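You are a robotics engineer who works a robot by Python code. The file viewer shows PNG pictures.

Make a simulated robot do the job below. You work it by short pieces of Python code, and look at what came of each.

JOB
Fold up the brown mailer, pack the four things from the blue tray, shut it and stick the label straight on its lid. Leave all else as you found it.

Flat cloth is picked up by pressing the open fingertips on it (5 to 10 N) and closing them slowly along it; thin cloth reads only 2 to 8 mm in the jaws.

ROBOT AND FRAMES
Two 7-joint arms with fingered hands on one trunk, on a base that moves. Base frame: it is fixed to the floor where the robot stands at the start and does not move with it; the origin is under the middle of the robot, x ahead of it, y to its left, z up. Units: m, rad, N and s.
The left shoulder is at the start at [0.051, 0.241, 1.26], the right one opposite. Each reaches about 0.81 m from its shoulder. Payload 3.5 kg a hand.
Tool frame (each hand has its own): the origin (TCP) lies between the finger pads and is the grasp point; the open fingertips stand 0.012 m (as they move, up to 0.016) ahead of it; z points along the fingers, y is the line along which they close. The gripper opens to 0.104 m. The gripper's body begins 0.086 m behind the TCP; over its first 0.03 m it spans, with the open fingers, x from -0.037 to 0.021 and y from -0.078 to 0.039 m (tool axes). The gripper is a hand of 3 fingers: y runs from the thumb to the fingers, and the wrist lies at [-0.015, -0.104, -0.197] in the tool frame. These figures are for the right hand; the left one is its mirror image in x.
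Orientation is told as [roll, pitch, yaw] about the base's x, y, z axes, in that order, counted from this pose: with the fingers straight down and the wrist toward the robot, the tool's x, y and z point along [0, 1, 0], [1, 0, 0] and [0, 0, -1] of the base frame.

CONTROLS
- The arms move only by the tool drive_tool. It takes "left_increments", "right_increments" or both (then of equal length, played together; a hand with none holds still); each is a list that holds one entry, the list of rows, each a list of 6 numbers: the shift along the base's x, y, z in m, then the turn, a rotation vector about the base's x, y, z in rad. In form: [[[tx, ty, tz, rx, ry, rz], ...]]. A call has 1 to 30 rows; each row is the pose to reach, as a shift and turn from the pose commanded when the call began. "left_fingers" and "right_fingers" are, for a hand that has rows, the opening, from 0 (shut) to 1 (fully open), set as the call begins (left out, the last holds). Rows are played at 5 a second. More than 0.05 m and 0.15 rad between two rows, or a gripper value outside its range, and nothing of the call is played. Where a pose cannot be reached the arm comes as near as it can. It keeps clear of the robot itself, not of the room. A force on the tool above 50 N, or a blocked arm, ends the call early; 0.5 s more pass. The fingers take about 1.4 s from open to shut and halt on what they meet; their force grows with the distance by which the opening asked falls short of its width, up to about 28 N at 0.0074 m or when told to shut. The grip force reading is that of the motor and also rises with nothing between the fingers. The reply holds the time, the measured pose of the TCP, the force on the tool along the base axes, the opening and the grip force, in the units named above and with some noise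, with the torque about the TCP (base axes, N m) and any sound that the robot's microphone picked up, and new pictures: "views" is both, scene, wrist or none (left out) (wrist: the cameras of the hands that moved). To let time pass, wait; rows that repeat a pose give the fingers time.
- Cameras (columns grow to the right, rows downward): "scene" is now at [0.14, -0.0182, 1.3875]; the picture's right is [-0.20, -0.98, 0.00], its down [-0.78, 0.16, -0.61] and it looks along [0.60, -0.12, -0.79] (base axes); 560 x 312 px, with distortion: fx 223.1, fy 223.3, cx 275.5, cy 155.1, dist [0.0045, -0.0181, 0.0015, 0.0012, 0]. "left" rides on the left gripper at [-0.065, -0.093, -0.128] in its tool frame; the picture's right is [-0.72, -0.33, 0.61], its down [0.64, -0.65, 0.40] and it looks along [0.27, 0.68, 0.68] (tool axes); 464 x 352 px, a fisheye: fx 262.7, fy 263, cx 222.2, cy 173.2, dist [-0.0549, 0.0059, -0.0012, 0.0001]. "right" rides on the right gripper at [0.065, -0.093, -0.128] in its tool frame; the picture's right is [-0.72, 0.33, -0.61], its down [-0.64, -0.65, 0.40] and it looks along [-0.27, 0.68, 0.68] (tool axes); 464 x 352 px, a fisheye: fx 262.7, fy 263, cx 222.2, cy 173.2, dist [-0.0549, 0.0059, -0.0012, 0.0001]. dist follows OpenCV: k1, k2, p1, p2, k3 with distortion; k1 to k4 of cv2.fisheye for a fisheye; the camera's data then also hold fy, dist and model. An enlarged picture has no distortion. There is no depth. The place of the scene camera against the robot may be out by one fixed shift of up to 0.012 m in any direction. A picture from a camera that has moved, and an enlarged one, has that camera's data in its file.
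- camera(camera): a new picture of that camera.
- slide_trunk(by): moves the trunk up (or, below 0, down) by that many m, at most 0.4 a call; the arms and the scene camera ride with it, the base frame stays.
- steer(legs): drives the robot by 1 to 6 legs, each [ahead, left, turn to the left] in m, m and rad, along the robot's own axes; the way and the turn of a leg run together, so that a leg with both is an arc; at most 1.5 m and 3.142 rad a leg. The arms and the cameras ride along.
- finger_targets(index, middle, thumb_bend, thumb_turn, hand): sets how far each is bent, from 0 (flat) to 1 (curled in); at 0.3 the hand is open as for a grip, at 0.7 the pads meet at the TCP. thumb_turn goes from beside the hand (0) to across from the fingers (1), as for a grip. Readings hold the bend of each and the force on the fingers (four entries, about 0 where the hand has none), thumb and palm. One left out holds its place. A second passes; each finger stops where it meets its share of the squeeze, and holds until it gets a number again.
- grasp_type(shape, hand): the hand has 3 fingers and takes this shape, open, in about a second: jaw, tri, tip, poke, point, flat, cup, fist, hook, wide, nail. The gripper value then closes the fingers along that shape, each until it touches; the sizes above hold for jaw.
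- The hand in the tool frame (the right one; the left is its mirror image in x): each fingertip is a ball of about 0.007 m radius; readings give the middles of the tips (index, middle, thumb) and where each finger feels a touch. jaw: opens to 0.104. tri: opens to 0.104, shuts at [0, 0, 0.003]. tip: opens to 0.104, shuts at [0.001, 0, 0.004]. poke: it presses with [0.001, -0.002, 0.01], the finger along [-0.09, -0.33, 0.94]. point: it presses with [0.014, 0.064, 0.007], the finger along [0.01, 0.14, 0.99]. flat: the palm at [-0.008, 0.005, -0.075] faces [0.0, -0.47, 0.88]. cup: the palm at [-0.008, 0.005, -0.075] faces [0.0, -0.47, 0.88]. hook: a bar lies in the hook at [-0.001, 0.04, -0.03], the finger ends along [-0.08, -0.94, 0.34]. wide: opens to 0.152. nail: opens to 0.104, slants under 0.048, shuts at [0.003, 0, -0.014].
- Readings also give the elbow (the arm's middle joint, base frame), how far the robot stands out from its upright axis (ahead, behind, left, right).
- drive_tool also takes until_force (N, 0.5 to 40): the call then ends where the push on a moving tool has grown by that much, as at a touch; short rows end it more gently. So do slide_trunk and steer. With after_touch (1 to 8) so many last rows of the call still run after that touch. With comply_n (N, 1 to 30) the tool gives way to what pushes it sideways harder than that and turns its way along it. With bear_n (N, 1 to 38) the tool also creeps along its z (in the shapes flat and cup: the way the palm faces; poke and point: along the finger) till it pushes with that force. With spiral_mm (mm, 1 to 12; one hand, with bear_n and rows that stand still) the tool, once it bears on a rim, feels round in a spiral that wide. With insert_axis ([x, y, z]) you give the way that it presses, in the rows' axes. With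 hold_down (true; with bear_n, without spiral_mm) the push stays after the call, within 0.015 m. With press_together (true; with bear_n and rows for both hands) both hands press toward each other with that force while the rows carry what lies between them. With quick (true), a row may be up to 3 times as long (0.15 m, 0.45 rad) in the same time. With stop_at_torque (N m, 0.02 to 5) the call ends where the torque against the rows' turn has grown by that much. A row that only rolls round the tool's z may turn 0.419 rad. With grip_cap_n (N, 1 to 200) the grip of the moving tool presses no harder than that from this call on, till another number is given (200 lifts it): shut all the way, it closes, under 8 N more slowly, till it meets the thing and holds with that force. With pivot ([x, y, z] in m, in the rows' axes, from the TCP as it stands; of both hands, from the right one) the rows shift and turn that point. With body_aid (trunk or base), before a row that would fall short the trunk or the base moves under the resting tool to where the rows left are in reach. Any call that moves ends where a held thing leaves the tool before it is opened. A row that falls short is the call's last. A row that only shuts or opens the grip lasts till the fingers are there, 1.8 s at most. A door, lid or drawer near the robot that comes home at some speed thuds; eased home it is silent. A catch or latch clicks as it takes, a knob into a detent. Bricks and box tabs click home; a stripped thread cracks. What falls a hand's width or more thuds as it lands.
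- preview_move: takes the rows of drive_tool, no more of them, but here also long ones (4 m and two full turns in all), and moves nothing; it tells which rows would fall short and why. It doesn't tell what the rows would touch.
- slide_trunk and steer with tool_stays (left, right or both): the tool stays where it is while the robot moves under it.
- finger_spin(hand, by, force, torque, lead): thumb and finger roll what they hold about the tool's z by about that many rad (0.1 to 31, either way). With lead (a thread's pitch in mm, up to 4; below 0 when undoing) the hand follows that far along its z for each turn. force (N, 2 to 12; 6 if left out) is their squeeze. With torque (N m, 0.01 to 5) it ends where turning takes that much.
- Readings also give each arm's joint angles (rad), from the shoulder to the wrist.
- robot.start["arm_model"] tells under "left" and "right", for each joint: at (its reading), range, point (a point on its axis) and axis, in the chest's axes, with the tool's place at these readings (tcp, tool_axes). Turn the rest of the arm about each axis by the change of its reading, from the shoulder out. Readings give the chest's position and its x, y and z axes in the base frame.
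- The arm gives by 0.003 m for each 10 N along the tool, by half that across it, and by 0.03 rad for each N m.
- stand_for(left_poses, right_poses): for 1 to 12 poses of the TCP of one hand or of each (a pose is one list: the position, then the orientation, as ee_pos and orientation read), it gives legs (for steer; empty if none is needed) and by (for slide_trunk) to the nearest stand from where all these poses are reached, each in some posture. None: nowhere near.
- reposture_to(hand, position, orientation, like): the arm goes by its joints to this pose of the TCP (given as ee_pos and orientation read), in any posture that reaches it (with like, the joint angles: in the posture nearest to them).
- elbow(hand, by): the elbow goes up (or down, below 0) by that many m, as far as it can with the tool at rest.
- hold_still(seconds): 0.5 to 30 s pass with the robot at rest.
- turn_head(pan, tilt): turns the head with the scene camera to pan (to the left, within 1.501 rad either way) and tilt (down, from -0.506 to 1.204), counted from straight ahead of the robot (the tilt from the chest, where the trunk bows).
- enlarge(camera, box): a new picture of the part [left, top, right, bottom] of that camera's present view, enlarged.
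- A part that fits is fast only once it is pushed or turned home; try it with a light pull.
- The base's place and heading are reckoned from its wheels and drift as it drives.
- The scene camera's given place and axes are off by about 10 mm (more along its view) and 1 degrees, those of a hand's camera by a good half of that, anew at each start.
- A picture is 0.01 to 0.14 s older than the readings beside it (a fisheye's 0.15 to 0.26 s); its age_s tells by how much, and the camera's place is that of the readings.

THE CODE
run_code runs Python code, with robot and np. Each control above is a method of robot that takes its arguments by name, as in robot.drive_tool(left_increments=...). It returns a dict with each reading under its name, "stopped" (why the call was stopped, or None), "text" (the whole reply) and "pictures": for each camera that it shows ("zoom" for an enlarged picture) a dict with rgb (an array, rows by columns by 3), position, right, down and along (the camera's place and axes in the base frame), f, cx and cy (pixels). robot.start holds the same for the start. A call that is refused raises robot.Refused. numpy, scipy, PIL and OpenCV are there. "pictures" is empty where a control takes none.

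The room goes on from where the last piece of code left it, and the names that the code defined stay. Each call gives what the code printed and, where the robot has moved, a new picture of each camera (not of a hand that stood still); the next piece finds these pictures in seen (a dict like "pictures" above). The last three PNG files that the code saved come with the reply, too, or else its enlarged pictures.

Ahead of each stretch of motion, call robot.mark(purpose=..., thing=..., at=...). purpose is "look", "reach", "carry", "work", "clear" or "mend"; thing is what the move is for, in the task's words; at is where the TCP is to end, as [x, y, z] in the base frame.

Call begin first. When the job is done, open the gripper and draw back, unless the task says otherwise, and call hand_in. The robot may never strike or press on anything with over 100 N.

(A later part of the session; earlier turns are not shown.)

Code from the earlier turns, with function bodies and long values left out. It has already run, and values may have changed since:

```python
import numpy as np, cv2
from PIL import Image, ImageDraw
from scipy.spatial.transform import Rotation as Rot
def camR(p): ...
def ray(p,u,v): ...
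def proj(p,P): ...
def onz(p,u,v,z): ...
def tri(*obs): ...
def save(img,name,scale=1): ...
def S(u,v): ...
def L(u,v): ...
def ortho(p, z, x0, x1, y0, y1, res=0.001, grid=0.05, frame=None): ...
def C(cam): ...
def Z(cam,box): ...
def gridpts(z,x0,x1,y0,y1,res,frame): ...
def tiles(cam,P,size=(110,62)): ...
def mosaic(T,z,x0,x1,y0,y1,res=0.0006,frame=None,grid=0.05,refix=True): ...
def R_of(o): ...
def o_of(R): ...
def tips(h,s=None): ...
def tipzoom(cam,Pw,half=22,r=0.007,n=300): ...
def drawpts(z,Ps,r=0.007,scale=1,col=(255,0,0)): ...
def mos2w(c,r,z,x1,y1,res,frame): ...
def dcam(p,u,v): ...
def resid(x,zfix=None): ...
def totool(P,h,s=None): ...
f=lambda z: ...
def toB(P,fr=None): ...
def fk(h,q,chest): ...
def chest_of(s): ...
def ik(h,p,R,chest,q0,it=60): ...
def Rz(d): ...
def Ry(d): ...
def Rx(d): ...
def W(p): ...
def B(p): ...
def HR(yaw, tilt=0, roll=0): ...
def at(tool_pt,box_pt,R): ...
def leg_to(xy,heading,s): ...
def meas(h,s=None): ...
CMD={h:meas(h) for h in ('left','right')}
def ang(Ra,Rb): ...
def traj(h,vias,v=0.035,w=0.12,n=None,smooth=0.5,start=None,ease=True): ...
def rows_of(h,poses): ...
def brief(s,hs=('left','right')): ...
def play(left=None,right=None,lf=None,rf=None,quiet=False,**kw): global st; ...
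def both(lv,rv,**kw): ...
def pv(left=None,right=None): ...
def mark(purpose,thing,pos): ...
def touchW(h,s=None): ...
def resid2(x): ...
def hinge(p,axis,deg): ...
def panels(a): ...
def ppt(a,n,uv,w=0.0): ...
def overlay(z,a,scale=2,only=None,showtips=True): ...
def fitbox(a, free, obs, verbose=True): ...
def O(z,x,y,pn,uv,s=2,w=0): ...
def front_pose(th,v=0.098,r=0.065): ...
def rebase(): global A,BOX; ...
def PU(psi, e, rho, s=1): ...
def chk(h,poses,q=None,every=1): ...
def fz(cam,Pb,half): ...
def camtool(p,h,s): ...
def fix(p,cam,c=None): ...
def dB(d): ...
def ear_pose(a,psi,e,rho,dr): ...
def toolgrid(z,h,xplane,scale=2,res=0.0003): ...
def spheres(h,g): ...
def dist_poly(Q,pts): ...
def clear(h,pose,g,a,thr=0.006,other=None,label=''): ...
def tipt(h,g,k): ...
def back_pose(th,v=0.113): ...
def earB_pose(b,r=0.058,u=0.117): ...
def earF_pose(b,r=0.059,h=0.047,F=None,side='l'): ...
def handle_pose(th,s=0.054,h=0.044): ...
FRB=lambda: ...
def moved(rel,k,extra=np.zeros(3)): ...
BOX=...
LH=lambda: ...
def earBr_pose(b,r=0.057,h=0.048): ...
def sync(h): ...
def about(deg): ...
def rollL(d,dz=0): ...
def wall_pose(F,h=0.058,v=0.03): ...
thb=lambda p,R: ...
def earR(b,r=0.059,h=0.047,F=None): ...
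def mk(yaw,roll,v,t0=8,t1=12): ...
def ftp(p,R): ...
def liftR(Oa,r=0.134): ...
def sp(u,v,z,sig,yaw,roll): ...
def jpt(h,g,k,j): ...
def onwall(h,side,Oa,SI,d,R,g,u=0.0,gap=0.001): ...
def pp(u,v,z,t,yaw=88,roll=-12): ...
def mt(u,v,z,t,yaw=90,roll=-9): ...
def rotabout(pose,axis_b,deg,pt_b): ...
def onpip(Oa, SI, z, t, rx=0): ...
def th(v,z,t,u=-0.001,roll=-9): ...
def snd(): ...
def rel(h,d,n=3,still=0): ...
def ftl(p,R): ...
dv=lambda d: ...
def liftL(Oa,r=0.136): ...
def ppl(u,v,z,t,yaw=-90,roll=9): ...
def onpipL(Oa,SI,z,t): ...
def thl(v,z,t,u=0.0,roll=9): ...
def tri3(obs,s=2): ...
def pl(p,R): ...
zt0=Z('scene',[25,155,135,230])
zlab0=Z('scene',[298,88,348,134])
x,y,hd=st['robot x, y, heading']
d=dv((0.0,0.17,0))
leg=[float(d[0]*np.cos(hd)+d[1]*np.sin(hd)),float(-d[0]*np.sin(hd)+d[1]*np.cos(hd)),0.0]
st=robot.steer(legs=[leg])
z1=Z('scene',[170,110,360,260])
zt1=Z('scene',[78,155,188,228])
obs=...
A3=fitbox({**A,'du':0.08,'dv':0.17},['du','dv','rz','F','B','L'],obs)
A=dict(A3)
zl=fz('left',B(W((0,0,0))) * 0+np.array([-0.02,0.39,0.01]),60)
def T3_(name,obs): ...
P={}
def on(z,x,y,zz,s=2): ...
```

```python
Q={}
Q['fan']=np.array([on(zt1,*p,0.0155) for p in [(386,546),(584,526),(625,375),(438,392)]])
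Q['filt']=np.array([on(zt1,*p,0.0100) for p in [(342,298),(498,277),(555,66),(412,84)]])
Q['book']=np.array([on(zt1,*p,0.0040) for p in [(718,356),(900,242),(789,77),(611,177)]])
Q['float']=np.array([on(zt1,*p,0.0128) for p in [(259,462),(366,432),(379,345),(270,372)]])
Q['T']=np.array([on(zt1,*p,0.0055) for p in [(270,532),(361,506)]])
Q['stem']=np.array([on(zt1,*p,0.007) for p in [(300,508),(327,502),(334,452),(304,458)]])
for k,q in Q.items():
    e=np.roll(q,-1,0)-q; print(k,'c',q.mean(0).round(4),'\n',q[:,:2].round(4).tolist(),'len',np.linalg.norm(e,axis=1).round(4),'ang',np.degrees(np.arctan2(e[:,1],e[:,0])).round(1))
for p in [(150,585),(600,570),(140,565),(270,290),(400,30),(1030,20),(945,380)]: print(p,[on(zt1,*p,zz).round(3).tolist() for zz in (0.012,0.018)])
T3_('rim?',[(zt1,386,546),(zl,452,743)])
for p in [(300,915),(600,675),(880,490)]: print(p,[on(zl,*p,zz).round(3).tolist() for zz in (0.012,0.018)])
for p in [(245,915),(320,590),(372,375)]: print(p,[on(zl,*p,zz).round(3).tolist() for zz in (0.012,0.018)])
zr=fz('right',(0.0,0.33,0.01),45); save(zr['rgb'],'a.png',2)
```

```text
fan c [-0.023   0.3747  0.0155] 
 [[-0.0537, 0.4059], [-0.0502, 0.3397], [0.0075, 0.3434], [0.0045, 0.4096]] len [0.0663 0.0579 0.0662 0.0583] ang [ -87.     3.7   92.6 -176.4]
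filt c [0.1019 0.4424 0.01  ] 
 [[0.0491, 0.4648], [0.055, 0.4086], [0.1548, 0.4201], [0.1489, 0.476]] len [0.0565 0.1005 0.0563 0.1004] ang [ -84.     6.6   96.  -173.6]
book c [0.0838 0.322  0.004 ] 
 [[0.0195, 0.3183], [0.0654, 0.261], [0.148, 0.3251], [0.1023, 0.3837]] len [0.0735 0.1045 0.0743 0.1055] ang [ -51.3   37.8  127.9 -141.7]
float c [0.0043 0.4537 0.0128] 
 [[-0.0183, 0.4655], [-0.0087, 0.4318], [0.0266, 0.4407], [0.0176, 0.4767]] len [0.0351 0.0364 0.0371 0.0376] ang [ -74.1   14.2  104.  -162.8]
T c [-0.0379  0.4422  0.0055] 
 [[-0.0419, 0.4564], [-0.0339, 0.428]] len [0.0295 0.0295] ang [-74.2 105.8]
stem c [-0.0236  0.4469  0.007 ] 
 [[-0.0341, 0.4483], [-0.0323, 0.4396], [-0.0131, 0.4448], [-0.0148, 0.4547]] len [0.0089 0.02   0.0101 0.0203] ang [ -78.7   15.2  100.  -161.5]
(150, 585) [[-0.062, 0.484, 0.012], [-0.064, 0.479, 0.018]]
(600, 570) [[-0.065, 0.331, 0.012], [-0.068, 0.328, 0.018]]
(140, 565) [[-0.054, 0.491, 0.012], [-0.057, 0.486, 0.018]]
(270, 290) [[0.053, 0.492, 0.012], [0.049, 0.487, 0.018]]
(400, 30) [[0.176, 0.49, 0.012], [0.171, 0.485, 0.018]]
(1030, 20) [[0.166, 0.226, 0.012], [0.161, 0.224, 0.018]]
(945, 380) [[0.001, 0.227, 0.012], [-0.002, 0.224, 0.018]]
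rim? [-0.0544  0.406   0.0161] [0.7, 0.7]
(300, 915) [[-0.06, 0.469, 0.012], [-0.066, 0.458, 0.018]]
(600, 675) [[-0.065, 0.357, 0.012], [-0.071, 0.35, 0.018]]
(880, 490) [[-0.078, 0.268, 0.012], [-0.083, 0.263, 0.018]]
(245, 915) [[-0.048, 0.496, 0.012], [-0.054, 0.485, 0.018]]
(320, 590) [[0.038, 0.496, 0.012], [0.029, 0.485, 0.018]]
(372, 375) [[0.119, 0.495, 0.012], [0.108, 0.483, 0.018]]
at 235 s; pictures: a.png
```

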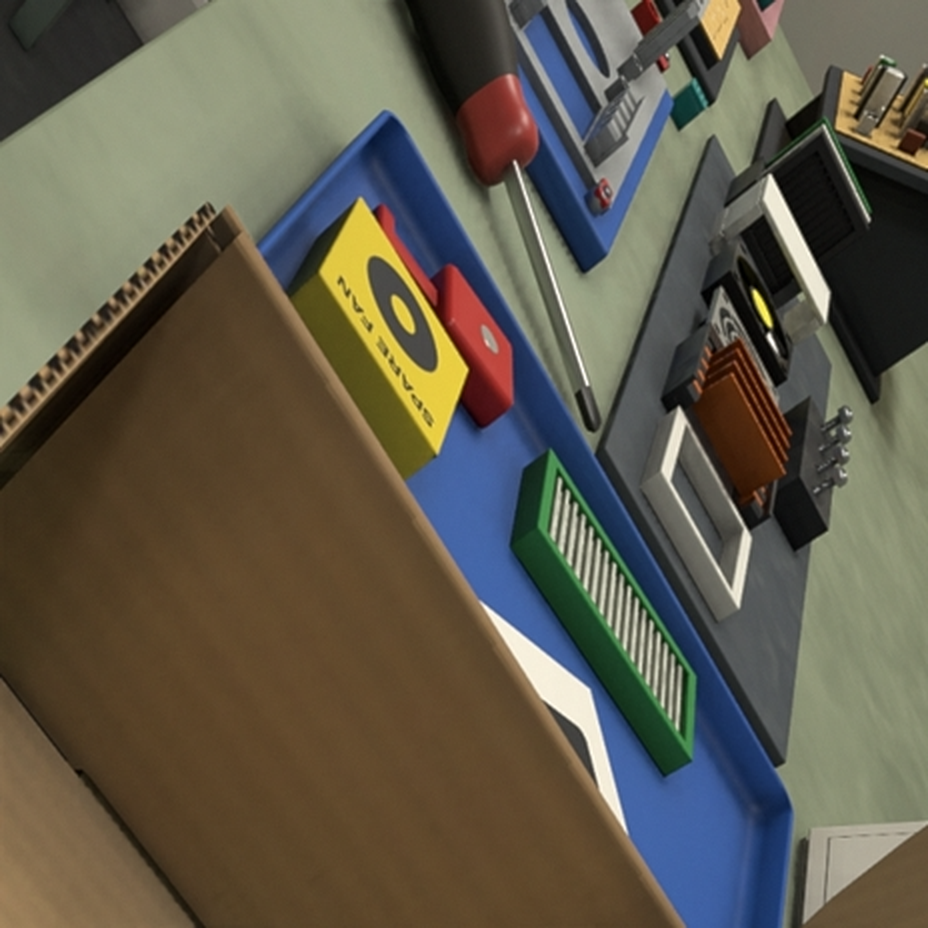

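```python
def quad_overlay(z,name,scale=2):
    im=Image.fromarray(drawpts(z,np.vstack([tips('left')]),scale=scale)); d=ImageDraw.Draw(im,'RGBA')
    for k in name:
        Pw=W(Q[k])
        for i in range(len(Pw)):
            seg=np.linspace(Pw[i],Pw[(i+1)%len(Pw)],12); d.line([tuple(x) for x in (proj(z,seg)+.5)*scale-.5],fill=(0,255,255,200))
    return np.array(im)
cB=Q['book'].mean(0); RB_=HR(-52.2,1,0)
def grip_pose(c,R,z): return (W((c[0],c[1],z))-R@np.array([0.001,0,0])*1,R)
hov=grip_pose(cB,RB_,0.045)
TL=traj('left',[(W((-0.04,0.27,0.125)),HR(-30,12,0)),(W((0.07,0.32,0.085)),RB_),hov],v=0.038,w=0.13,smooth=0.7)
pr,Rr=CMD['right']
parkR=(W((-0.04,-0.235,0.135)),HR(60,15,-5))
TR=traj('right',[(pr+dv((0,0,0.003)),Rr),(pr+dv((-0.003,-0.002,0.062)),Rr),(W((-0.02,-0.16,0.125)),HR(78,4,-6)),parkR],v=[0.002,0.03,0.035,0.035],w=0.13,smooth=0.3)
print(len(TL),len(TR)); r=pv(left=TL+[TL[-1]]*(len(TR)-len(TL)),right=TR+[TR[-1]]*(len(TL)-len(TR)))
for n_,R_,c in (('filt',HR(-83.7,0,0),Q['filt'].mean(0)),('fan',HR(-87,0,0),Q['fan'].mean(0)),('float',HR(-75,0,0),Q['float'].mean(0)),('book',RB_,cB),('box',HR(-90,0,0),(0.0,-0.04))):
    print(n_); pv(left=[hov,grip_pose(c,R_,0.012)])
```

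```text
10 10
PREVIEW 10 rows: left hand would fall short: row 10 (row 10: the arm is stretched; short by 0.015 m and 0.0 rad; the last pose is in reach with the trunk moved by -0.1 m; with body_aid the robot looks for a place from which the rows are in reach)
left fingertips at the last pose, as now bent (base frame): [[0.64, 0.432, 0.845], [0.65, 0.446, 0.845], [0.581, 0.482, 0.844]]
right fingertips at the last pose, as now bent (base frame): [[0.645, -0.102, 0.935], [0.664, -0.105, 0.936], [0.648, -0.12, 0.931]]
filt
PREVIEW 2 rows: left hand would fall short: row 1, 2 (row 1: the arm is stretched; short by 0.01 m and 0.035 rad; the last pose is in reach with the trunk moved by -0.4 m; with body_aid the robot looks for a place from which the rows are in reach)
left fingertips at the last pose, as now bent (base frame): [[0.605, 0.543, 0.811], [0.62, 0.549, 0.811], [0.581, 0.616, 0.812]]
fan
PREVIEW 2 rows: left hand would fall short: row 1, 2 (row 1: the arm is stretched; short by 0.01 m and 0.035 rad; the last pose is in reach with the trunk moved by -0.15 m; with body_aid the robot looks for a place from which the rows are in reach)
left fingertips at the last pose, as now bent (base frame): [[0.502, 0.442, 0.811], [0.518, 0.448, 0.811], [0.482, 0.517, 0.812]]
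float
PREVIEW 2 rows: left hand would fall short: row 1, 2 (row 1: the arm is stretched; short by 0.01 m and 0.035 rad; the last pose is in reach with the trunk moved by -0.2 m; with body_aid the robot looks for a place from which the rows are in reach)
left fingertips at the last pose, as now bent (base frame): [[0.513, 0.528, 0.811], [0.528, 0.537, 0.811], [0.478, 0.597, 0.812]]
book
PREVIEW 2 rows: left hand would fall short: row 1, 2 (row 1: the arm is stretched; short by 0.01 m and 0.035 rad; the last pose is in reach with the trunk moved by -0.15 m; with body_aid the robot looks for a place from which the rows are in reach)
left fingertips at the last pose, as now bent (base frame): [[0.64, 0.432, 0.812], [0.65, 0.446, 0.812], [0.581, 0.482, 0.811]]
box
PREVIEW 2 rows: left hand would fall short: row 1 (row 1: the arm is stretched; short by 0.01 m and 0.035 rad; another posture of the arm reaches the last pose; with body_aid the robot looks for a place from which the rows are in reach)
left fingertips at the last pose, as now bent (base frame): [[0.638, 0.051, 0.811], [0.655, 0.055, 0.811], [0.622, 0.126, 0.812]]
at 235 s; pictures: scene
```

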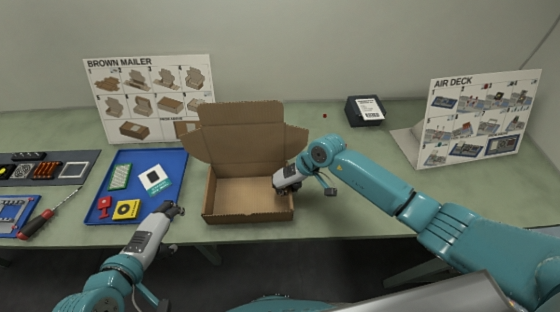

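```python
def pl2(ps): return [float(x) for x in list(ps[0])+list(o_of(ps[1]))]
cF,cN,cT=Q['filt'].mean(0),Q['fan'].mean(0),Q['float'].mean(0)
ax=np.array([np.cos(np.radians(6.3)),np.sin(np.radians(6.3)),0])
sets={'book':[grip_pose(cB,RB_,0.011)],
'filt0':[grip_pose(cF,HR(-83.7,0,0),0.012)],'filt15':[grip_pose(cF-0.01*ax,HR(-83.7,0,15),0.014)],'filt25':[grip_pose(cF-0.01*ax,HR(-83.7,0,25),0.015)],
'filt+96':[grip_pose(cF,HR(96.3,0,0),0.012)],'filt long':[grip_pose(cF,HR(6.3,0,0),0.012)],
'fan':[grip_pose(cN,HR(-87,0,0),0.014)],'float':[grip_pose(cT,HR(-75,0,10),0.013)],
'box':[grip_pose((0,-0.04),HR(-90,0,0),0.012),grip_pose((0,-0.04),HR(-90,0,0),0.12)],'box0':[grip_pose((0,-0.03),HR(0,0,0),0.012),grip_pose((0,-0.03),HR(0,0,0),0.12)]}
for k,v in sets.items(): print(k,robot.stand_for(left_poses=[pl2(p) for p in v])['text'].replace('\n',' '))
print('robot',B(np.r_[st['robot x, y, heading'][:2],0.8]).round(3), 'elbow',B(np.array(st['left_elbow'])).round(3))
print(robot.start['arm_model']['left'])
```

```text
book legs: [] by: -0.3
filt0 legs: [[0.15, 0.075, 0.0]] by: -0.2
filt15 legs: [[0.075, 0.075, 0.0]] by: -0.2
filt25 legs: [] by: -0.4
filt+96 legs: [[0.075, 0.0, 0.0]] by: -0.2
filt long legs: [] by: -0.3
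fan legs: [] by: -0.3
float legs: [] by: -0.3
box legs: [] by: -0.2
box0 legs: [] by: -0.1
robot [-0.444 -0.052 -0.002] elbow [-0.586  0.151  0.265]
{'at': [0.42761, -0.05829, -0.41364, 2.27591, -0.19094, -2.00905, 0.3002], 'range': [[-1.15192, 2.96706], [-0.40143, 2.56563], [-2.56563, 2.56563], [0.03491, 2.51327], [-2.86234, 2.86234], [-2.00713, 2.00713], [-3.00197, 3.00197]], 'point': [[0.02, 0.1735, 0.0], [0.02, 0.2405, 0.0], [0.0575, 0.2352, -0.0822], [0.1685, 0.2114, -0.2625], [0.2249, 0.1788, -0.1952], [0.2928, 0.1281, -0.0259], [0.3296, 0.1281, -0.0668]], 'axis': [[0.0, -1.0, 0.0], [0.91, 0.0, 0.4147], [-0.414, 0.0583, 0.9084], [-0.3879, -0.9141, -0.1181], [-0.3588, 0.2678, -0.8942], [-0.2197, -0.9553, -0.1979], [-0.6692, -0.0001, 0.7431]], 'slides': [False, False, False, False, False, False, False], 'tcp': [0.4141, 0.113, -0.2133], 'tool_axes': [[-0.0001, 1.0, 0.0], [0.9962, 0.0001, 0.0873], [0.0873, 0.0, -0.9962]]}
at 235 s; pictures: scene
```

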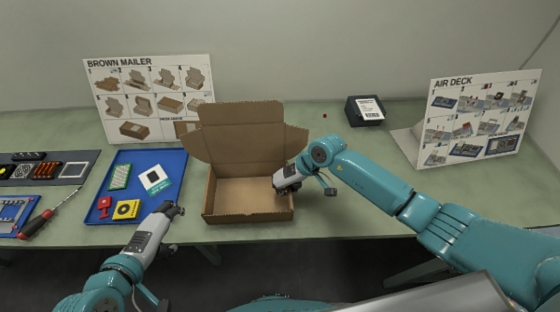

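```python
cp,cR=chest_of(st); rob=np.r_[st['robot x, y, heading'][:2],0.0]; hd=st['robot x, y, heading'][2]
def chest_at(uv,yaw_b,dz=0):
    dth=np.radians(BOX['yaw']+yaw_b)-hd; Q_=Rot.from_rotvec([0,0,dth]).as_matrix(); o=W((uv[0],uv[1],0)); o[2]=0
    return (o+Q_@(cp-rob)+[0,0,dz],Q_@cR)
q0=np.array([0.8,0.7,-1.0,1.2,0.0,-0.8,0.0])
sets['filt8']=[grip_pose(cF-0.008*ax,HR(-83.7,0,8),0.013)]
for uv,yw,dz in [((-0.385,0.05),0,0),((-0.385,0.05),0,-0.1),((-0.375,0.08),0,0),((-0.385,0.03),0,-0.15)]:
    ch=chest_at(uv,yw,dz); out={}
    for k in ('book','filt0','filt8','fan','float','box'):
        q,e,pts=ik('left',*sets[k][0],ch,q0,200); out[k]=(round(e*1000,1),round(q[3],2),round(q[5],2))
    print(uv,yw,dz,out)
```

```text
(-0.385, 0.05) 0 0 {'book': (np.float64(0.0), np.float64(1.21), np.float64(-0.58)), 'filt0': (np.float64(24.4), np.float64(0.04), np.float64(-1.33)), 'filt8': (np.float64(0.2), np.float64(0.37), np.float64(-1.16)), 'fan': (np.float64(0.0), np.float64(1.3), np.float64(-0.86)), 'float': (np.float64(0.0), np.float64(1.21), np.float64(-0.69)), 'box': (np.float64(0.0), np.float64(1.06), np.float64(-0.81))}
(-0.385, 0.05) 0 -0.1 {'book': (np.float64(0.1), np.float64(1.56), np.float64(-0.74)), 'filt0': (np.float64(0.0), np.float64(0.72), np.float64(-1.32)), 'filt8': (np.float64(0.1), np.float64(1.03), np.float64(-1.1)), 'fan': (np.float64(0.0), np.float64(1.63), np.float64(-0.95)), 'float': (np.float64(0.0), np.float64(1.55), np.float64(-0.73)), 'box': (np.float64(0.1), np.float64(1.42), np.float64(-1.05))}
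(-0.375, 0.08) 0 0 {'book': (np.float64(0.2), np.float64(1.31), np.float64(-0.54)), 'filt0': (np.float64(5.4), np.float64(0.1), np.float64(-1.29)), 'filt8': (np.float64(0.1), np.float64(0.75), np.float64(-0.99)), 'fan': (np.float64(0.0), np.float64(1.41), np.float64(-0.78)), 'float': (np.float64(0.0), np.float64(1.34), np.float64(-0.59)), 'box': (np.float64(0.0), np.float64(1.0), np.float64(-0.8))}
(-0.385, 0.03) 0 -0.15 {'book': (np.float64(0.2), np.float64(1.65), np.float64(-0.83)), 'filt0': (np.float64(0.0), np.float64(0.81), np.float64(-1.4)), 'filt8': (np.float64(0.1), np.float64(1.1), np.float64(-1.19)), 'fan': (np.float64(0.0), np.float64(1.7), np.float64(-1.04)), 'float': (np.float64(0.0), np.float64(1.6), np.float64(-0.83)), 'box': (np.float64(0.1), np.float64(1.59), np.float64(-1.16))}
at 235 s; pictures: none, as the robot has not moved
```

```python
parkR=(W((-0.06,-0.225,0.13)),HR(62,15,-5))
TR=traj('right',[(pr+dv((0,0,0.003)),Rr),(pr+dv((-0.003,-0.002,0.062)),Rr),(W((-0.025,-0.16,0.122)),HR(78,4,-6)),parkR],v=[0.002,0.03,0.035,0.035],w=0.13,smooth=0.3)
mark('clear','the folded mailer',parkR[0])
play(right=TR,rf=0.3); snd()
o=W((-0.385,0.04,0)); leg=leg_to(o[:2],np.radians(BOX['yaw']),st); print(leg)
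mark('reach','the four things on the blue tray',hov[0])
st=robot.steer(legs=[[float(x) for x in leg]] if np.ndim(leg)==1 else leg); brief(st,['left','right']); snd(); print(st['robot x, y, heading'])
st=robot.slide_trunk(by=-0.13,tool_stays='both'); brief(st,['left','right']); sync('left'); sync('right'); print(st['chest position'])
zs=C('scene'); save(zs['rgb'],'a.png',2)
```

```text
t 237.1 stopped: None
  left tcpB [-0.1414  0.1561  0.1345] err [-0.0001  0.      0.0001] 0.003 F [ 0.3  0.7 -0.3] w 0.0628 g 0.1 ff [0.0, 0.0, 0.0, 0.1, 0.0, 0.0]
     tipsB [[-0.1063, 0.1455, 0.1453], [-0.1035, 0.1618, 0.1449], [-0.1759, 0.1598, 0.1169]]
  right tcpB [-0.0598 -0.2256  0.1293] err [ 0.0002 -0.0006 -0.0007] 0.002 F [0.6 0.3 0.2] w 0.0314 g 0.0 ff [0.0, 0.0, 0.0, 0.1, 0.0, 0.0]
     tipsB [[-0.0544, -0.2019, 0.1301], [-0.04, -0.2104, 0.133], [-0.0696, -0.2459, 0.1199]]
   | right joints allow a turn about the tool's z of: [0.873, -4.363]
SOUND: []
[0.0658481386812695, 0.08725953147243154, -0.14504758128078776]
t 238.9 stopped: None
  left tcpB [-0.0563  0.202   0.1344] err [0.0849 0.046  0.    ] 0.140 F [-0.4  0.5 -0.3] w 0.0628 g 0.0 ff [0.0, 0.1, 0.0, 0.1, 0.0, 0.0]
     tipsB [[-0.0231, 0.1866, 0.1452], [-0.0181, 0.2024, 0.1448], [-0.09, 0.2105, 0.1168]]
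  right tcpB [-0.0296 -0.1885  0.1295] err [ 0.0303  0.0367 -0.0002] 0.141 F [-0.9 -0.4 -0.4] w 0.0314 g 0.1 ff [0.0, 0.0, 0.1, 0.0, 0.0, 0.0]
     tipsB [[-0.021, -0.1658, 0.1302], [-0.0079, -0.1762, 0.1331], [-0.0422, -0.2072, 0.1202]]
SOUND: []
[0.2404, 0.0569, 0.286]
t 239.9 stopped: None
  left tcpB [-0.0564  0.2025  0.1349] err [0.0849 0.0464 0.0005] 0.142 F [-0.3  0.4  0. ] w 0.0628 g 0.0 ff [0.0, 0.0, 0.0, 0.1, 0.0, 0.1]
     tipsB [[-0.0232, 0.187, 0.1457], [-0.0182, 0.2027, 0.1453], [-0.09, 0.211, 0.1173]]
  right tcpB [-0.0297 -0.1884  0.1295] err [ 0.0302  0.0369 -0.0002] 0.141 F [ 0.1 -0.7 -0.4] w 0.0314 g 0.1 ff [0.0, 0.0, 0.0, 0.0, 0.1, 0.0]
     tipsB [[-0.0211, -0.1657, 0.1302], [-0.008, -0.176, 0.1331], [-0.0423, -0.2071, 0.1202]]
   | left hand out of reach, approached as far as the arm can: row 1
[0.2634, 0.0621, 1.3049]
at 240 s; pictures: scene, right, left, a.png
```

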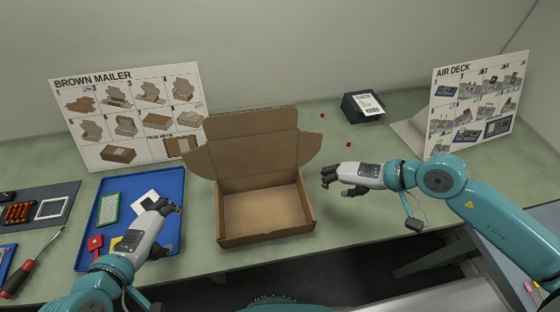

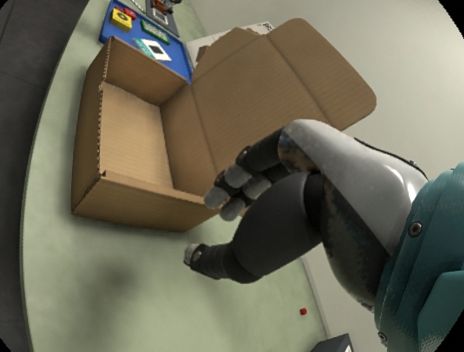

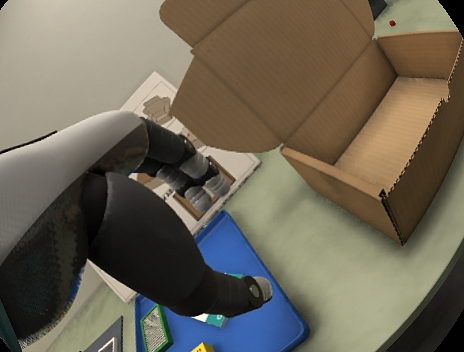

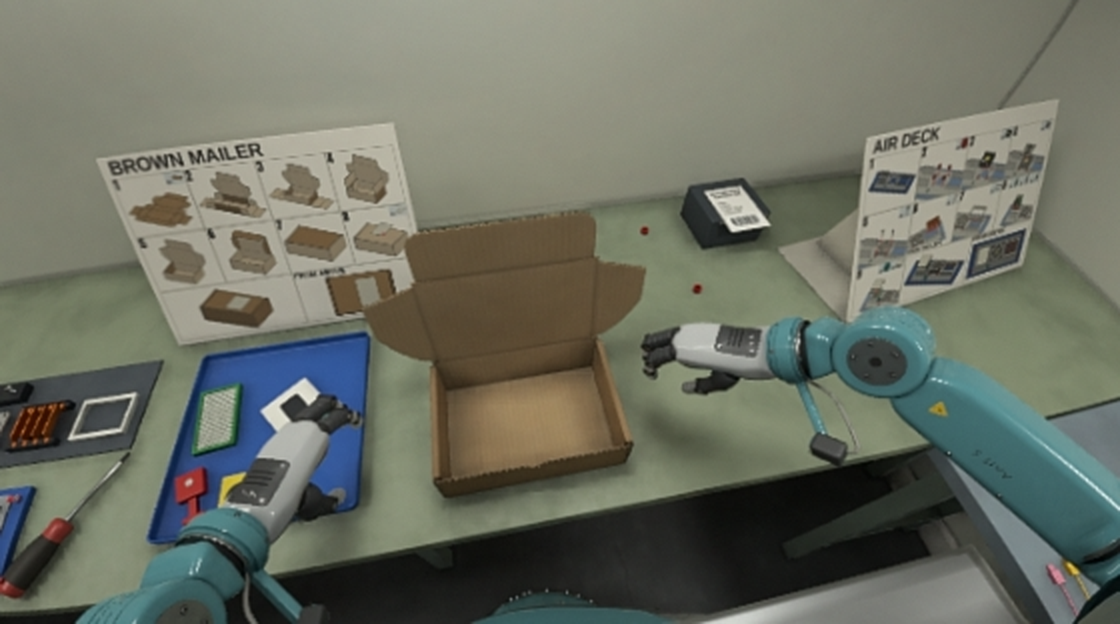

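```python
zt2=Z('scene',[70,180,190,272]); save(quad_overlay(zt2,Q.keys()),'a.png',1)
z1=Z('scene',[175,100,335,255]); save(overlay(z1,A),'b.png',1)
zl=C('left'); save(quad_overlay(zl,Q.keys()),'c.png',1)
```

```text
at 240 s; pictures: a.png, b.png, c.png
```

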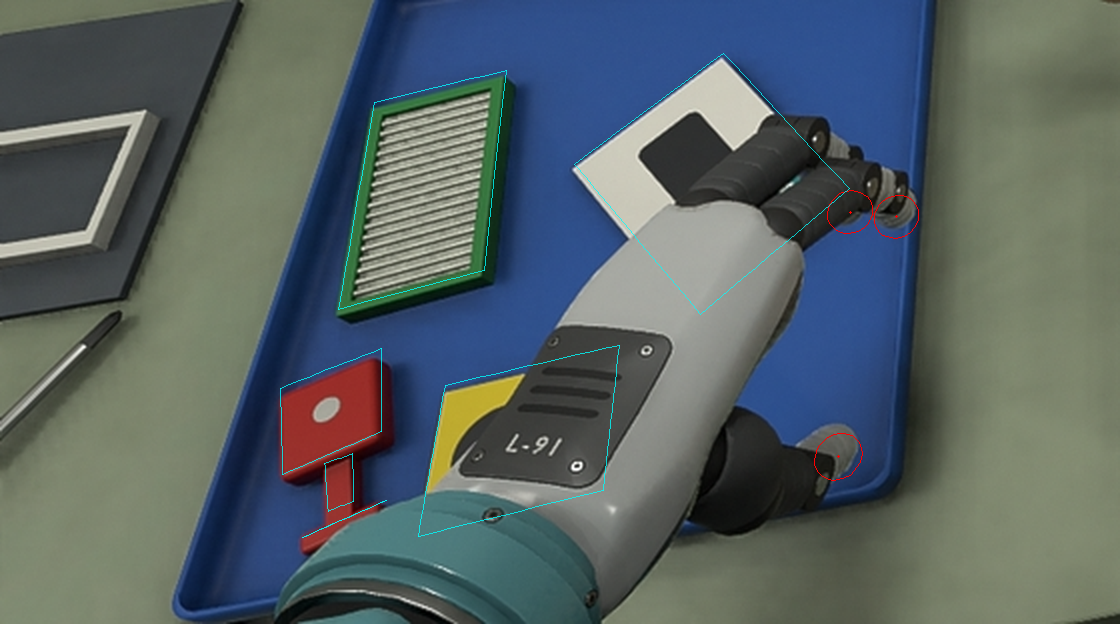

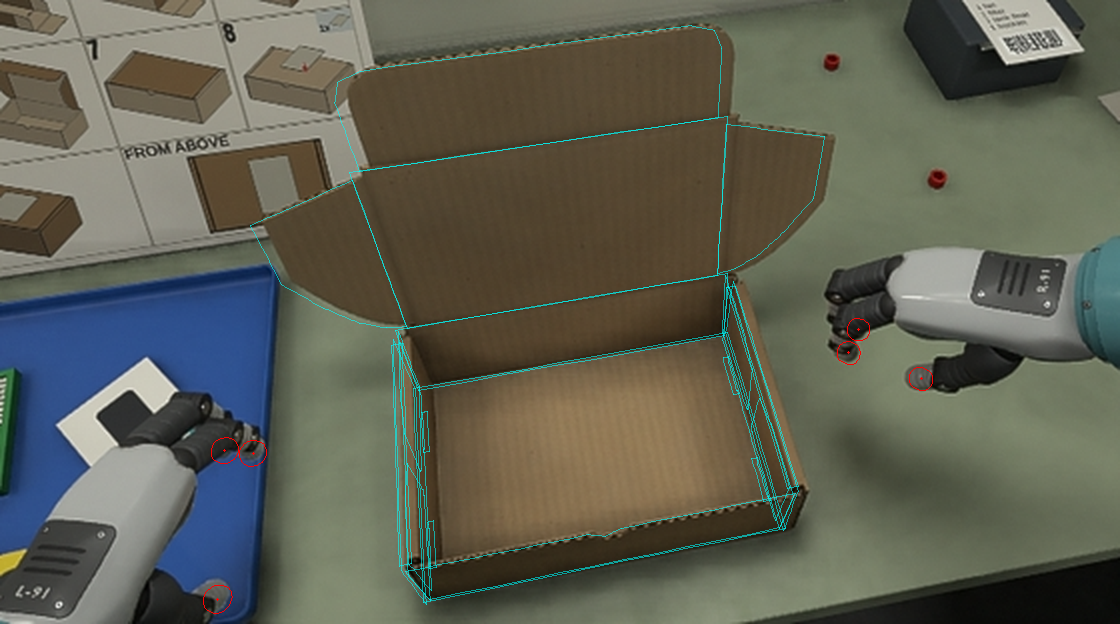

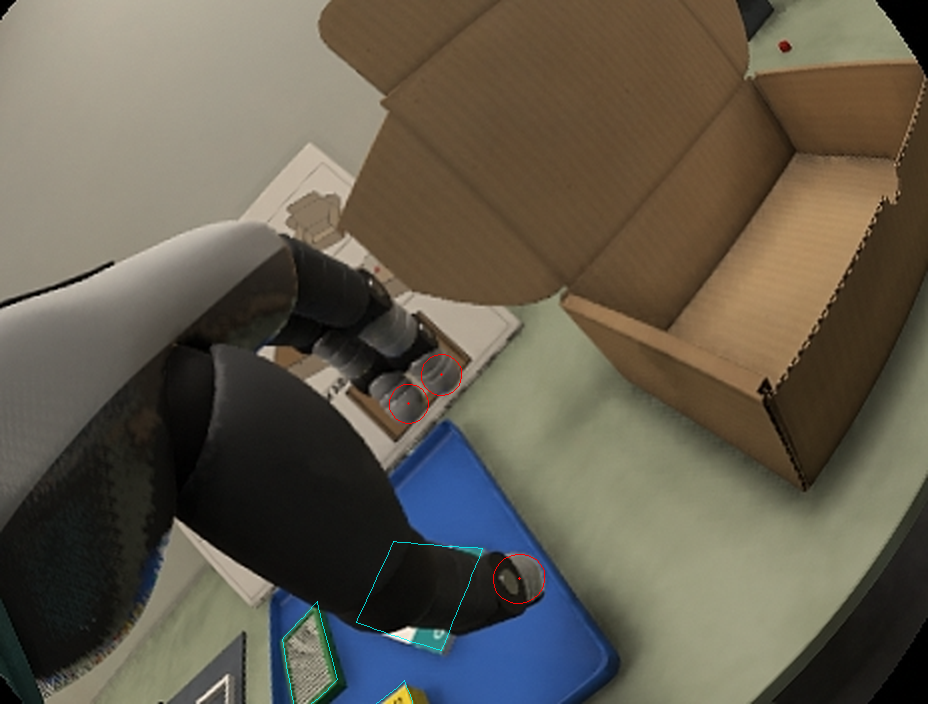

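```python
QW={k:W(q+np.array([-0.0012,0,0])) for k,q in Q.items()}; YAW0=BOX['yaw']
obs=[O(z1,411,569,'F',(-.154,.1205)),O(z1,801,488,'F',(-.154,-.1205)),O(z1,437,600,'base',(-.0805,.1205),w=-.003),O(z1,410,328,'B',(.155,.1205)),O(z1,734,273,'B',(.155,-.1205)),O(z1,259,223,'Wl',(.2788,.178)),O(z1,835,136,'Wr',(.2788,-.178)),O(z1,363,170,'L',(.3085,.1125)),O(z1,738,116,'L',(.3085,-.1125)),
O(zl,806,488,'Ol',(-.080,.124),w=-.002),O(zl,340,229,'Wl',(.2217,.178)),O(zl,382,101,'L',(.3085,.1125))]
A=fitbox(A,['du','dv','rz','F','B','L'],obs); rebase(); print(BOX)
Q={k:B(q) for k,q in QW.items()}; dyaw=YAW0-BOX['yaw']
cB,cF,cN,cT=[Q[k].mean(0) for k in ('book','filt','fan','float')]
RB_=HR(-52.2+dyaw,1,0); hov=grip_pose(cB,RB_,0.030)
TL=traj('left',[(W((0.0,0.275,0.118)),HR(-32,11,0)),(W((cB[0]-0.008,cB[1],0.075)),RB_),hov],v=0.035,w=0.13,smooth=0.7); r=pv(left=TL)
if 'every row' in r['text']:
    mark('reach','the booklet',grip_pose(cB,RB_,0.011)[0])
    play(left=TL,lf=0.87)
    zl=C('left'); save(quad_overlay(zl,Q.keys()),'c.png',1); print(st['left_fingertips'])
```

```text
{'du': 0.0034, 'dv': -0.0061, 'rz': -0.3603, 'F': 86.1229, 'B': 85.8114, 'L': -0.7898} res mm [ 2.6  2.   2.1  3.4  2.1  1.7  0.6  1.   0.3  2.9 54.   2.6]
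{'o': array([0.6277, 0.1227, 0.802 ]), 'yaw': 15.966270954655494}
PREVIEW 9 rows: every row is in reach
left fingertips at the last pose, as now bent (base frame): [[0.639, 0.432, 0.829], [0.649, 0.445, 0.829], [0.58, 0.482, 0.829]]
t 242.0 stopped: None
  left tcpB [0.0771 0.3271 0.0283] err [ 0.0008 -0.0009 -0.0017] 0.002 F [0.  0.4 0.6] w 0.0921 g 0.0 ff [0.0, 0.1, 0.0, 0.0, 0.0, 0.0]
     tipsB [[0.1056, 0.2825, 0.0246], [0.1177, 0.2931, 0.0248], [0.0433, 0.3691, 0.0248]]
  right tcpB [-0.032  -0.1825  0.1296] err [0.     0.     0.0001] 0.001 F [ 0.1  0.1 -0.4] w 0.0314 g 0.1 ff [0.0, 0.0, 0.0, 0.0, 0.0, 0.0]
     tipsB [[-0.0235, -0.1597, 0.1303], [-0.0103, -0.17, 0.1332], [-0.0444, -0.2013, 0.1203]]
   | left joints allow a turn about the tool's z of: [1.222, -0.698]
[[-0.0052, 0.0525, 0.0047], [0.0109, 0.0517, 0.0045], [-0.0006, -0.054, 0.0025]]
at 242 s; pictures: scene, left, c.png
```

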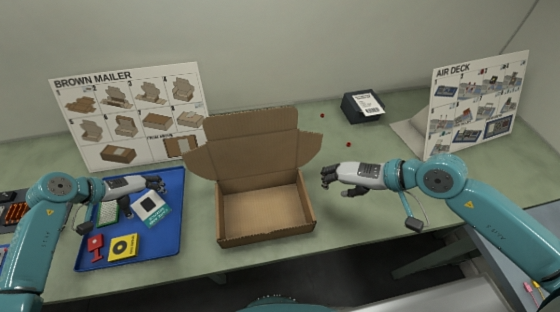

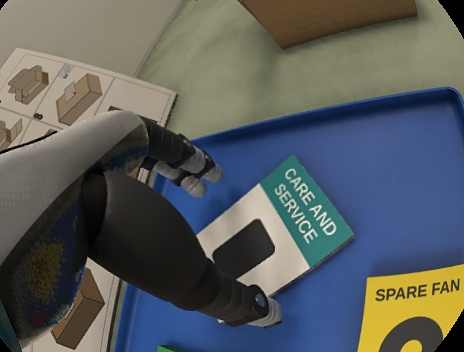

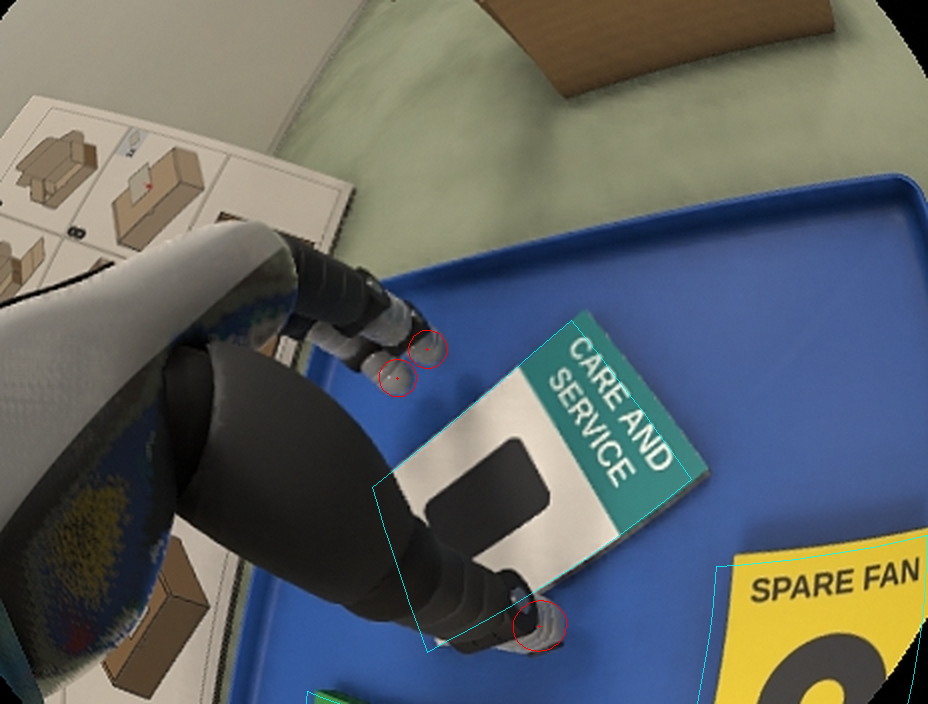

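```python
ua=np.array([np.cos(np.radians(38.1)),np.sin(np.radians(38.1)),0])
g=grip_pose(cB-0.003*ua,RB_,0.006); g1=grip_pose(cB-0.003*ua,RB_,0.016)
play(left=[g1,grip_pose(cB-0.003*ua,RB_,0.011),g],until_force=3)
sync('left'); zfloor=B(meas('left')[0])[2]; print('tcp z',zfloor)
mark('carry','the booklet',W((0,-0.04,0.012)))
play(left=[CMD['left']]*3,lf=0.55,grip_cap_n=14); snd(); print(st['left_fingertips'])
zl=C('left'); save(quad_overlay(zl,Q.keys()),'c.png',1)
```

```text
t 243.6 stopped: stopped in row 3 (left hand): the force on the tool changed by as much as was asked; the commanded pose now lies on the row's line, as far along as the tool got
  left tcpB [0.0747 0.3267 0.0131] err [0.0007 0.0006 0.0071] 0.003 F [-0.3 -0.   2.1] w 0.0911 g 0.1 ff [0.0, 0.3, 0.1, 0.0, 0.8, 0.0]
     tipsB [[0.1032, 0.2822, 0.0093], [0.1154, 0.2928, 0.0096], [0.0408, 0.3687, 0.0096]]
  right tcpB [-0.0322 -0.1825  0.1296] err [-0.0002 -0.      0.0001] 0.001 F [-0.5  0.5  0.8] w 0.0314 g 0.0 ff [0.0, 0.0, 0.1, 0.0, 0.0, 0.0]
     tipsB [[-0.0237, -0.1598, 0.1303], [-0.0105, -0.1701, 0.1332], [-0.0447, -0.2013, 0.1203]]
   | left_touch: [-, -, [0.001, -0.054, 0.0103]]
   | left joints allow a turn about the tool's z of: [1.047, -0.698]
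   | stopped in row 3 (left hand): the force on the tool changed by as much as was asked; the commanded pose now lies on the row's line, as far along as the tool got
tcp z 0.0131
t 244.8 stopped: None
  left tcpB [0.0752 0.327  0.0147] err [0.0004 0.0003 0.0022] 0.003 F [-1.2  1.1  2. ] w 0.0707 g 4.8 ff [2.2, 1.9, 0.0, 0.0, 5.5, 0.0]
     tipsB [[0.0971, 0.2906, 0.0119], [0.1085, 0.3011, 0.0114], [0.0486, 0.3608, 0.0105]]
  right tcpB [-0.0322 -0.1825  0.1296] err [-0.0002 -0.      0.0001] 0.000 F [-0.2 -0.5 -0.4] w 0.0314 g 0.1 ff [0.0, 0.0, 0.0, 0.0, 0.1, 0.1]
     tipsB [[-0.0237, -0.1598, 0.1303], [-0.0105, -0.1701, 0.1332], [-0.0447, -0.2013, 0.1203]]
   | left_mean force: [-0.53, 0.29, 1.94]
   | left_touch: [[-0.0064, 0.0368, 0.0068], [0.0109, 0.0367, 0.0076], [0.0004, -0.0389, 0.0056]]
   | right_mean force: [-0.08, -0.1, 0.1]
   | left joints allow a turn about the tool's z of: [1.047, -0.698]
SOUND: []
[[-0.0054, 0.0421, 0.0035], [0.0101, 0.0409, 0.0041], [0.0, -0.0431, 0.0034]]
at 245 s; pictures: scene, left, c.png
```

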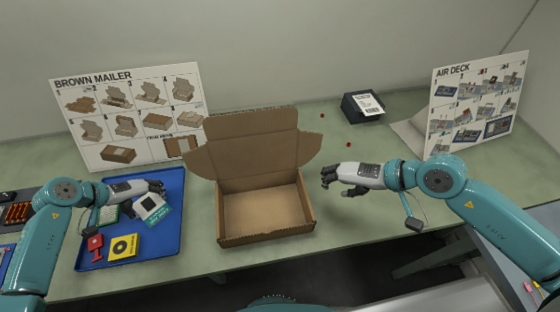

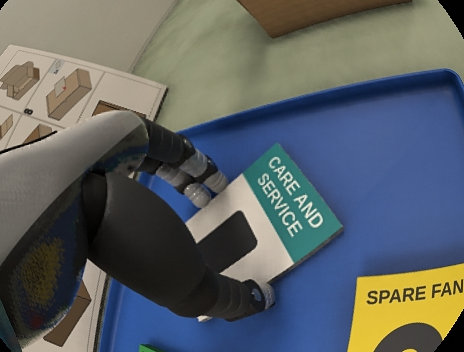

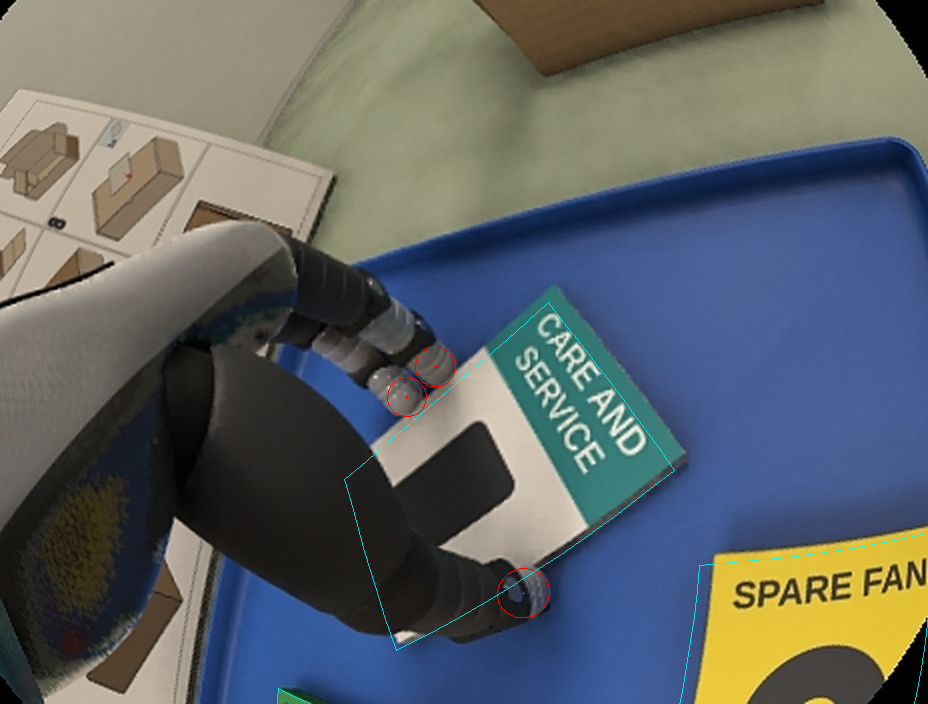

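```python
p,R=CMD['left']
play(left=[(p,R)]+[(p+np.array([0,0,z]),R) for z in (0.003,0.008,0.016,0.028)]); snd(); print(st['left_fingertips'])
zl=C('left'); save(quad_overlay(zl,Q.keys()),'c.png',1)
z1=Z('scene',[175,100,335,255]); save(overlay(z1,A),'b.png',1)
```

```text
t 246.3 stopped: stopped in row 5 (left hand): the held thing left the tool; the commanded pose is now the measured one
  left tcpB [0.0743 0.3253 0.0261] err [-0.0005 -0.0014 -0.0144] 0.003 F [-0.1  0.1 -0.1] w 0.0573 g 0.1 ff [0.1, 0.0, 0.0, 0.0, 0.0, 0.0]
     tipsB [[0.0911, 0.2942, 0.0223], [0.1047, 0.3042, 0.023], [0.0516, 0.3539, 0.0226]]
  right tcpB [-0.0319 -0.1825  0.1296] err [ 0.0001 -0.      0.0001] 0.001 F [-0.1 -0.2  0.2] w 0.0314 g 0.1 ff [0.0, 0.0, 0.1, 0.0, 0.0, 0.0]
     tipsB [[-0.0234, -0.1597, 0.1303], [-0.0102, -0.17, 0.1332], [-0.0443, -0.2013, 0.1203]]
   | left joints allow a turn about the tool's z of: [1.222, -0.698]
   | stopped in row 5 (left hand): the held thing left the tool; the commanded pose is now the measured one
SOUND: []
[[-0.0061, 0.0347, 0.0045], [0.0108, 0.0353, 0.0038], [-0.0001, -0.0366, 0.0028]]
at 246 s; pictures: scene, left, c.png, b.png
```

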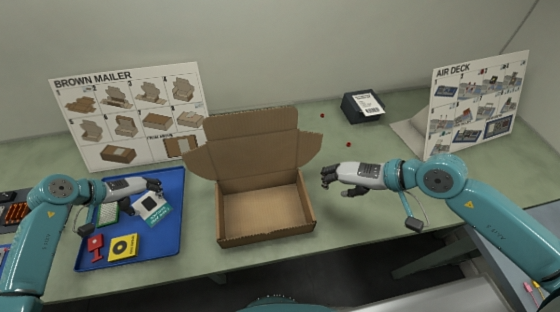

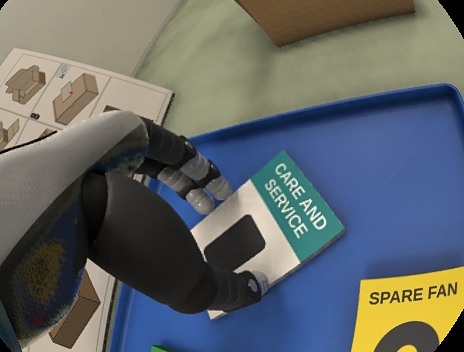

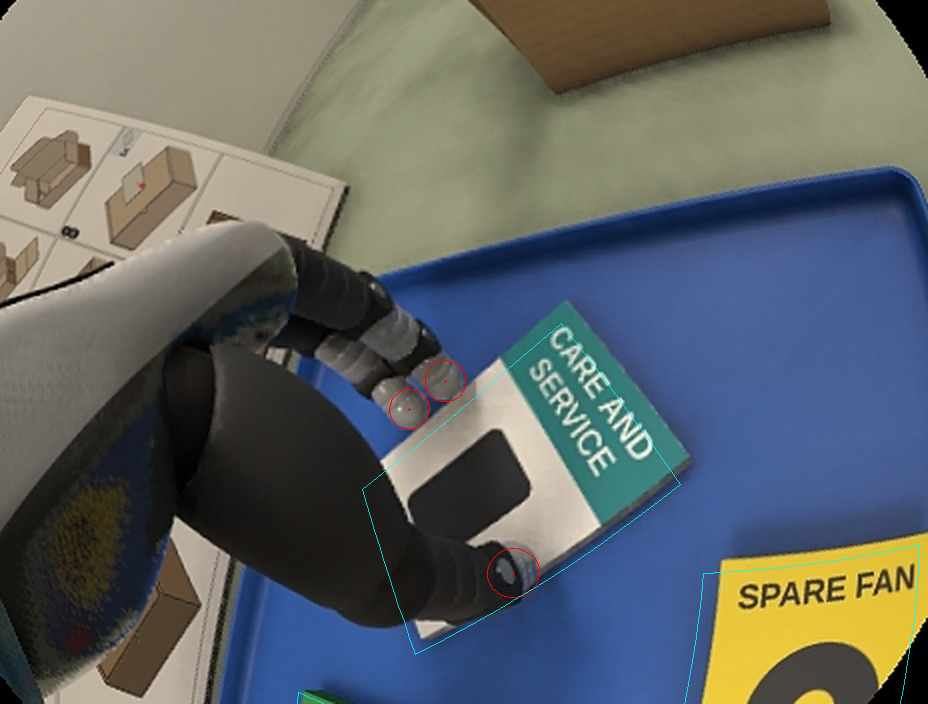

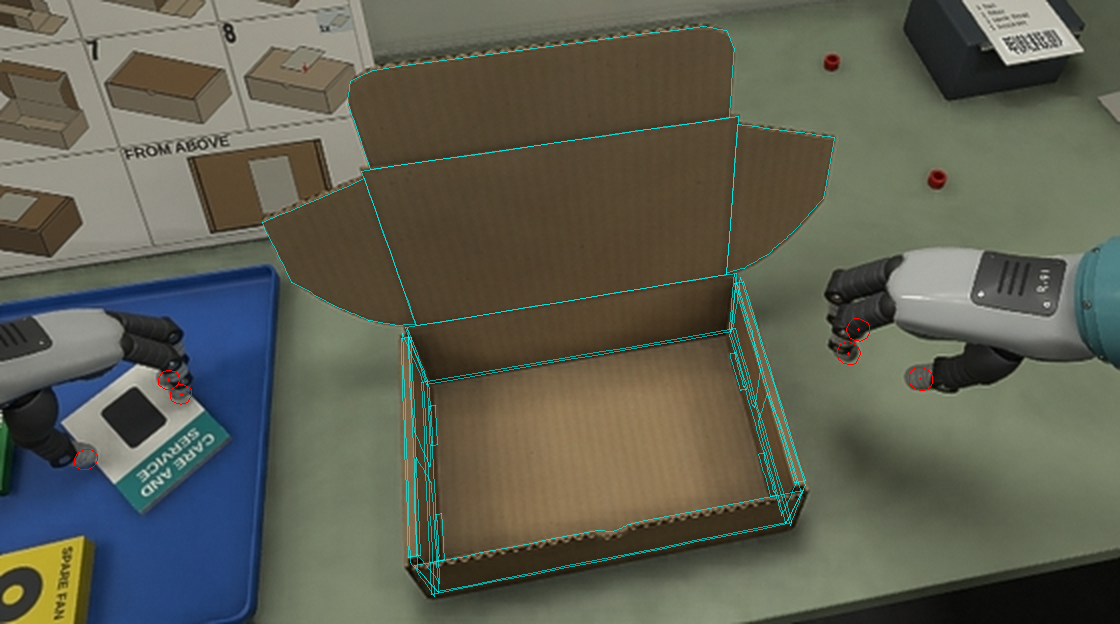

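```python
pts=np.array([on(zl,*p,0.008) for p in [(566,299),(690,460),(421,638)]]); print(pts.round(4),np.linalg.norm(pts[0]-pts[1]),np.linalg.norm(pts[1]-pts[2]))
cB=(pts[0]+pts[2])/2; e=pts[2]-pts[1]; angB=np.degrees(np.arctan2(e[1],e[0])); print(cB,angB)
RB_=HR(angB-90,0.3,0)
mark('mend','the booklet',grip_pose(cB,RB_,0.011)[0])
play(left=[grip_pose(cB,RB_,z) for z in (0.028,0.028,0.024,0.018,0.014,0.011,0.0095)],lf=0.86)
print(st['left_fingertips'])
play(left=[CMD['left']]*5,lf=0.5,grip_cap_n=16); snd(); print(st['left_fingertips'])
zl=C('left'); save(quad_overlay(zl,Q.keys()),'c.png',1)
```

```text
[[0.056  0.2603 0.008 ]
 [0.0096 0.3184 0.008 ]
 [0.0911 0.3828 0.008 ]] 0.07429302188774567 0.10390196706433866
[0.0735 0.3216 0.008 ] 38.33978387406499
t 247.9 stopped: None
  left tcpB [0.074  0.3212 0.0141] err [0.0012 0.0003 0.0046] 0.007 F [-0.2  0.3  5.1] w 0.0907 g 0.2 ff [0.0, 4.4, 0.0, 0.0, 0.6, 0.0]
     tipsB [[0.1013, 0.2775, 0.0103], [0.1145, 0.2878, 0.0106], [0.0407, 0.3633, 0.0101]]
  right tcpB [-0.0324 -0.1826  0.1297] err [-0.0004 -0.0001  0.0002] 0.000 F [-0.3  0.8 -0.2] w 0.0314 g 0.1 ff [0.0, 0.0, 0.0, 0.0, 0.0, 0.0]
     tipsB [[-0.0239, -0.1598, 0.1304], [-0.0107, -0.1701, 0.1333], [-0.0449, -0.2014, 0.1204]]
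   | left_touch: [-, [0.0094, 0.0522, 0.0122], [-0.0002, -0.0533, 0.0101]]
   | left joints allow a turn about the tool's z of: [1.222, -0.698]
[[-0.0058, 0.0512, 0.0043], [0.011, 0.0513, 0.0041], [0.0001, -0.0537, 0.0034]]
t 249.5 stopped: None
  left tcpB [0.0742 0.3212 0.0145] err [0.0015 0.0003 0.005 ] 0.006 F [-0.9 -0.   6.1] w 0.0673 g 4.6 ff [3.7, 5.4, 0.0, 0.1, 8.0, 0.1]
     tipsB [[0.0935, 0.287, 0.0108], [0.1076, 0.2979, 0.0112], [0.0473, 0.356, 0.0116]]
  right tcpB [-0.0323 -0.1827  0.1296] err [-0.0004 -0.0002  0.0001] 0.000 F [0.5 0.2 0.1] w 0.0314 g 0.1 ff [0.1, 0.0, 0.1, 0.0, 0.1, 0.0]
     tipsB [[-0.0238, -0.1599, 0.1303], [-0.0107, -0.1702, 0.1332], [-0.0448, -0.2015, 0.1203]]
   | left_mean force: [-0.49, 0.19, 6.19]
   | left_touch: [[-0.0062, 0.0354, 0.0057], [0.0104, 0.0364, 0.0083], [-0.0003, -0.0388, 0.0064]]
   | right_mean force: [0.04, -0.16, -0.29]
   | left joints allow a turn about the tool's z of: [1.222, -0.698]
SOUND: []
[[-0.0061, 0.0388, 0.004], [0.0117, 0.039, 0.0037], [0.0004, -0.044, 0.0025]]
at 249 s; pictures: scene, left, c.png
```

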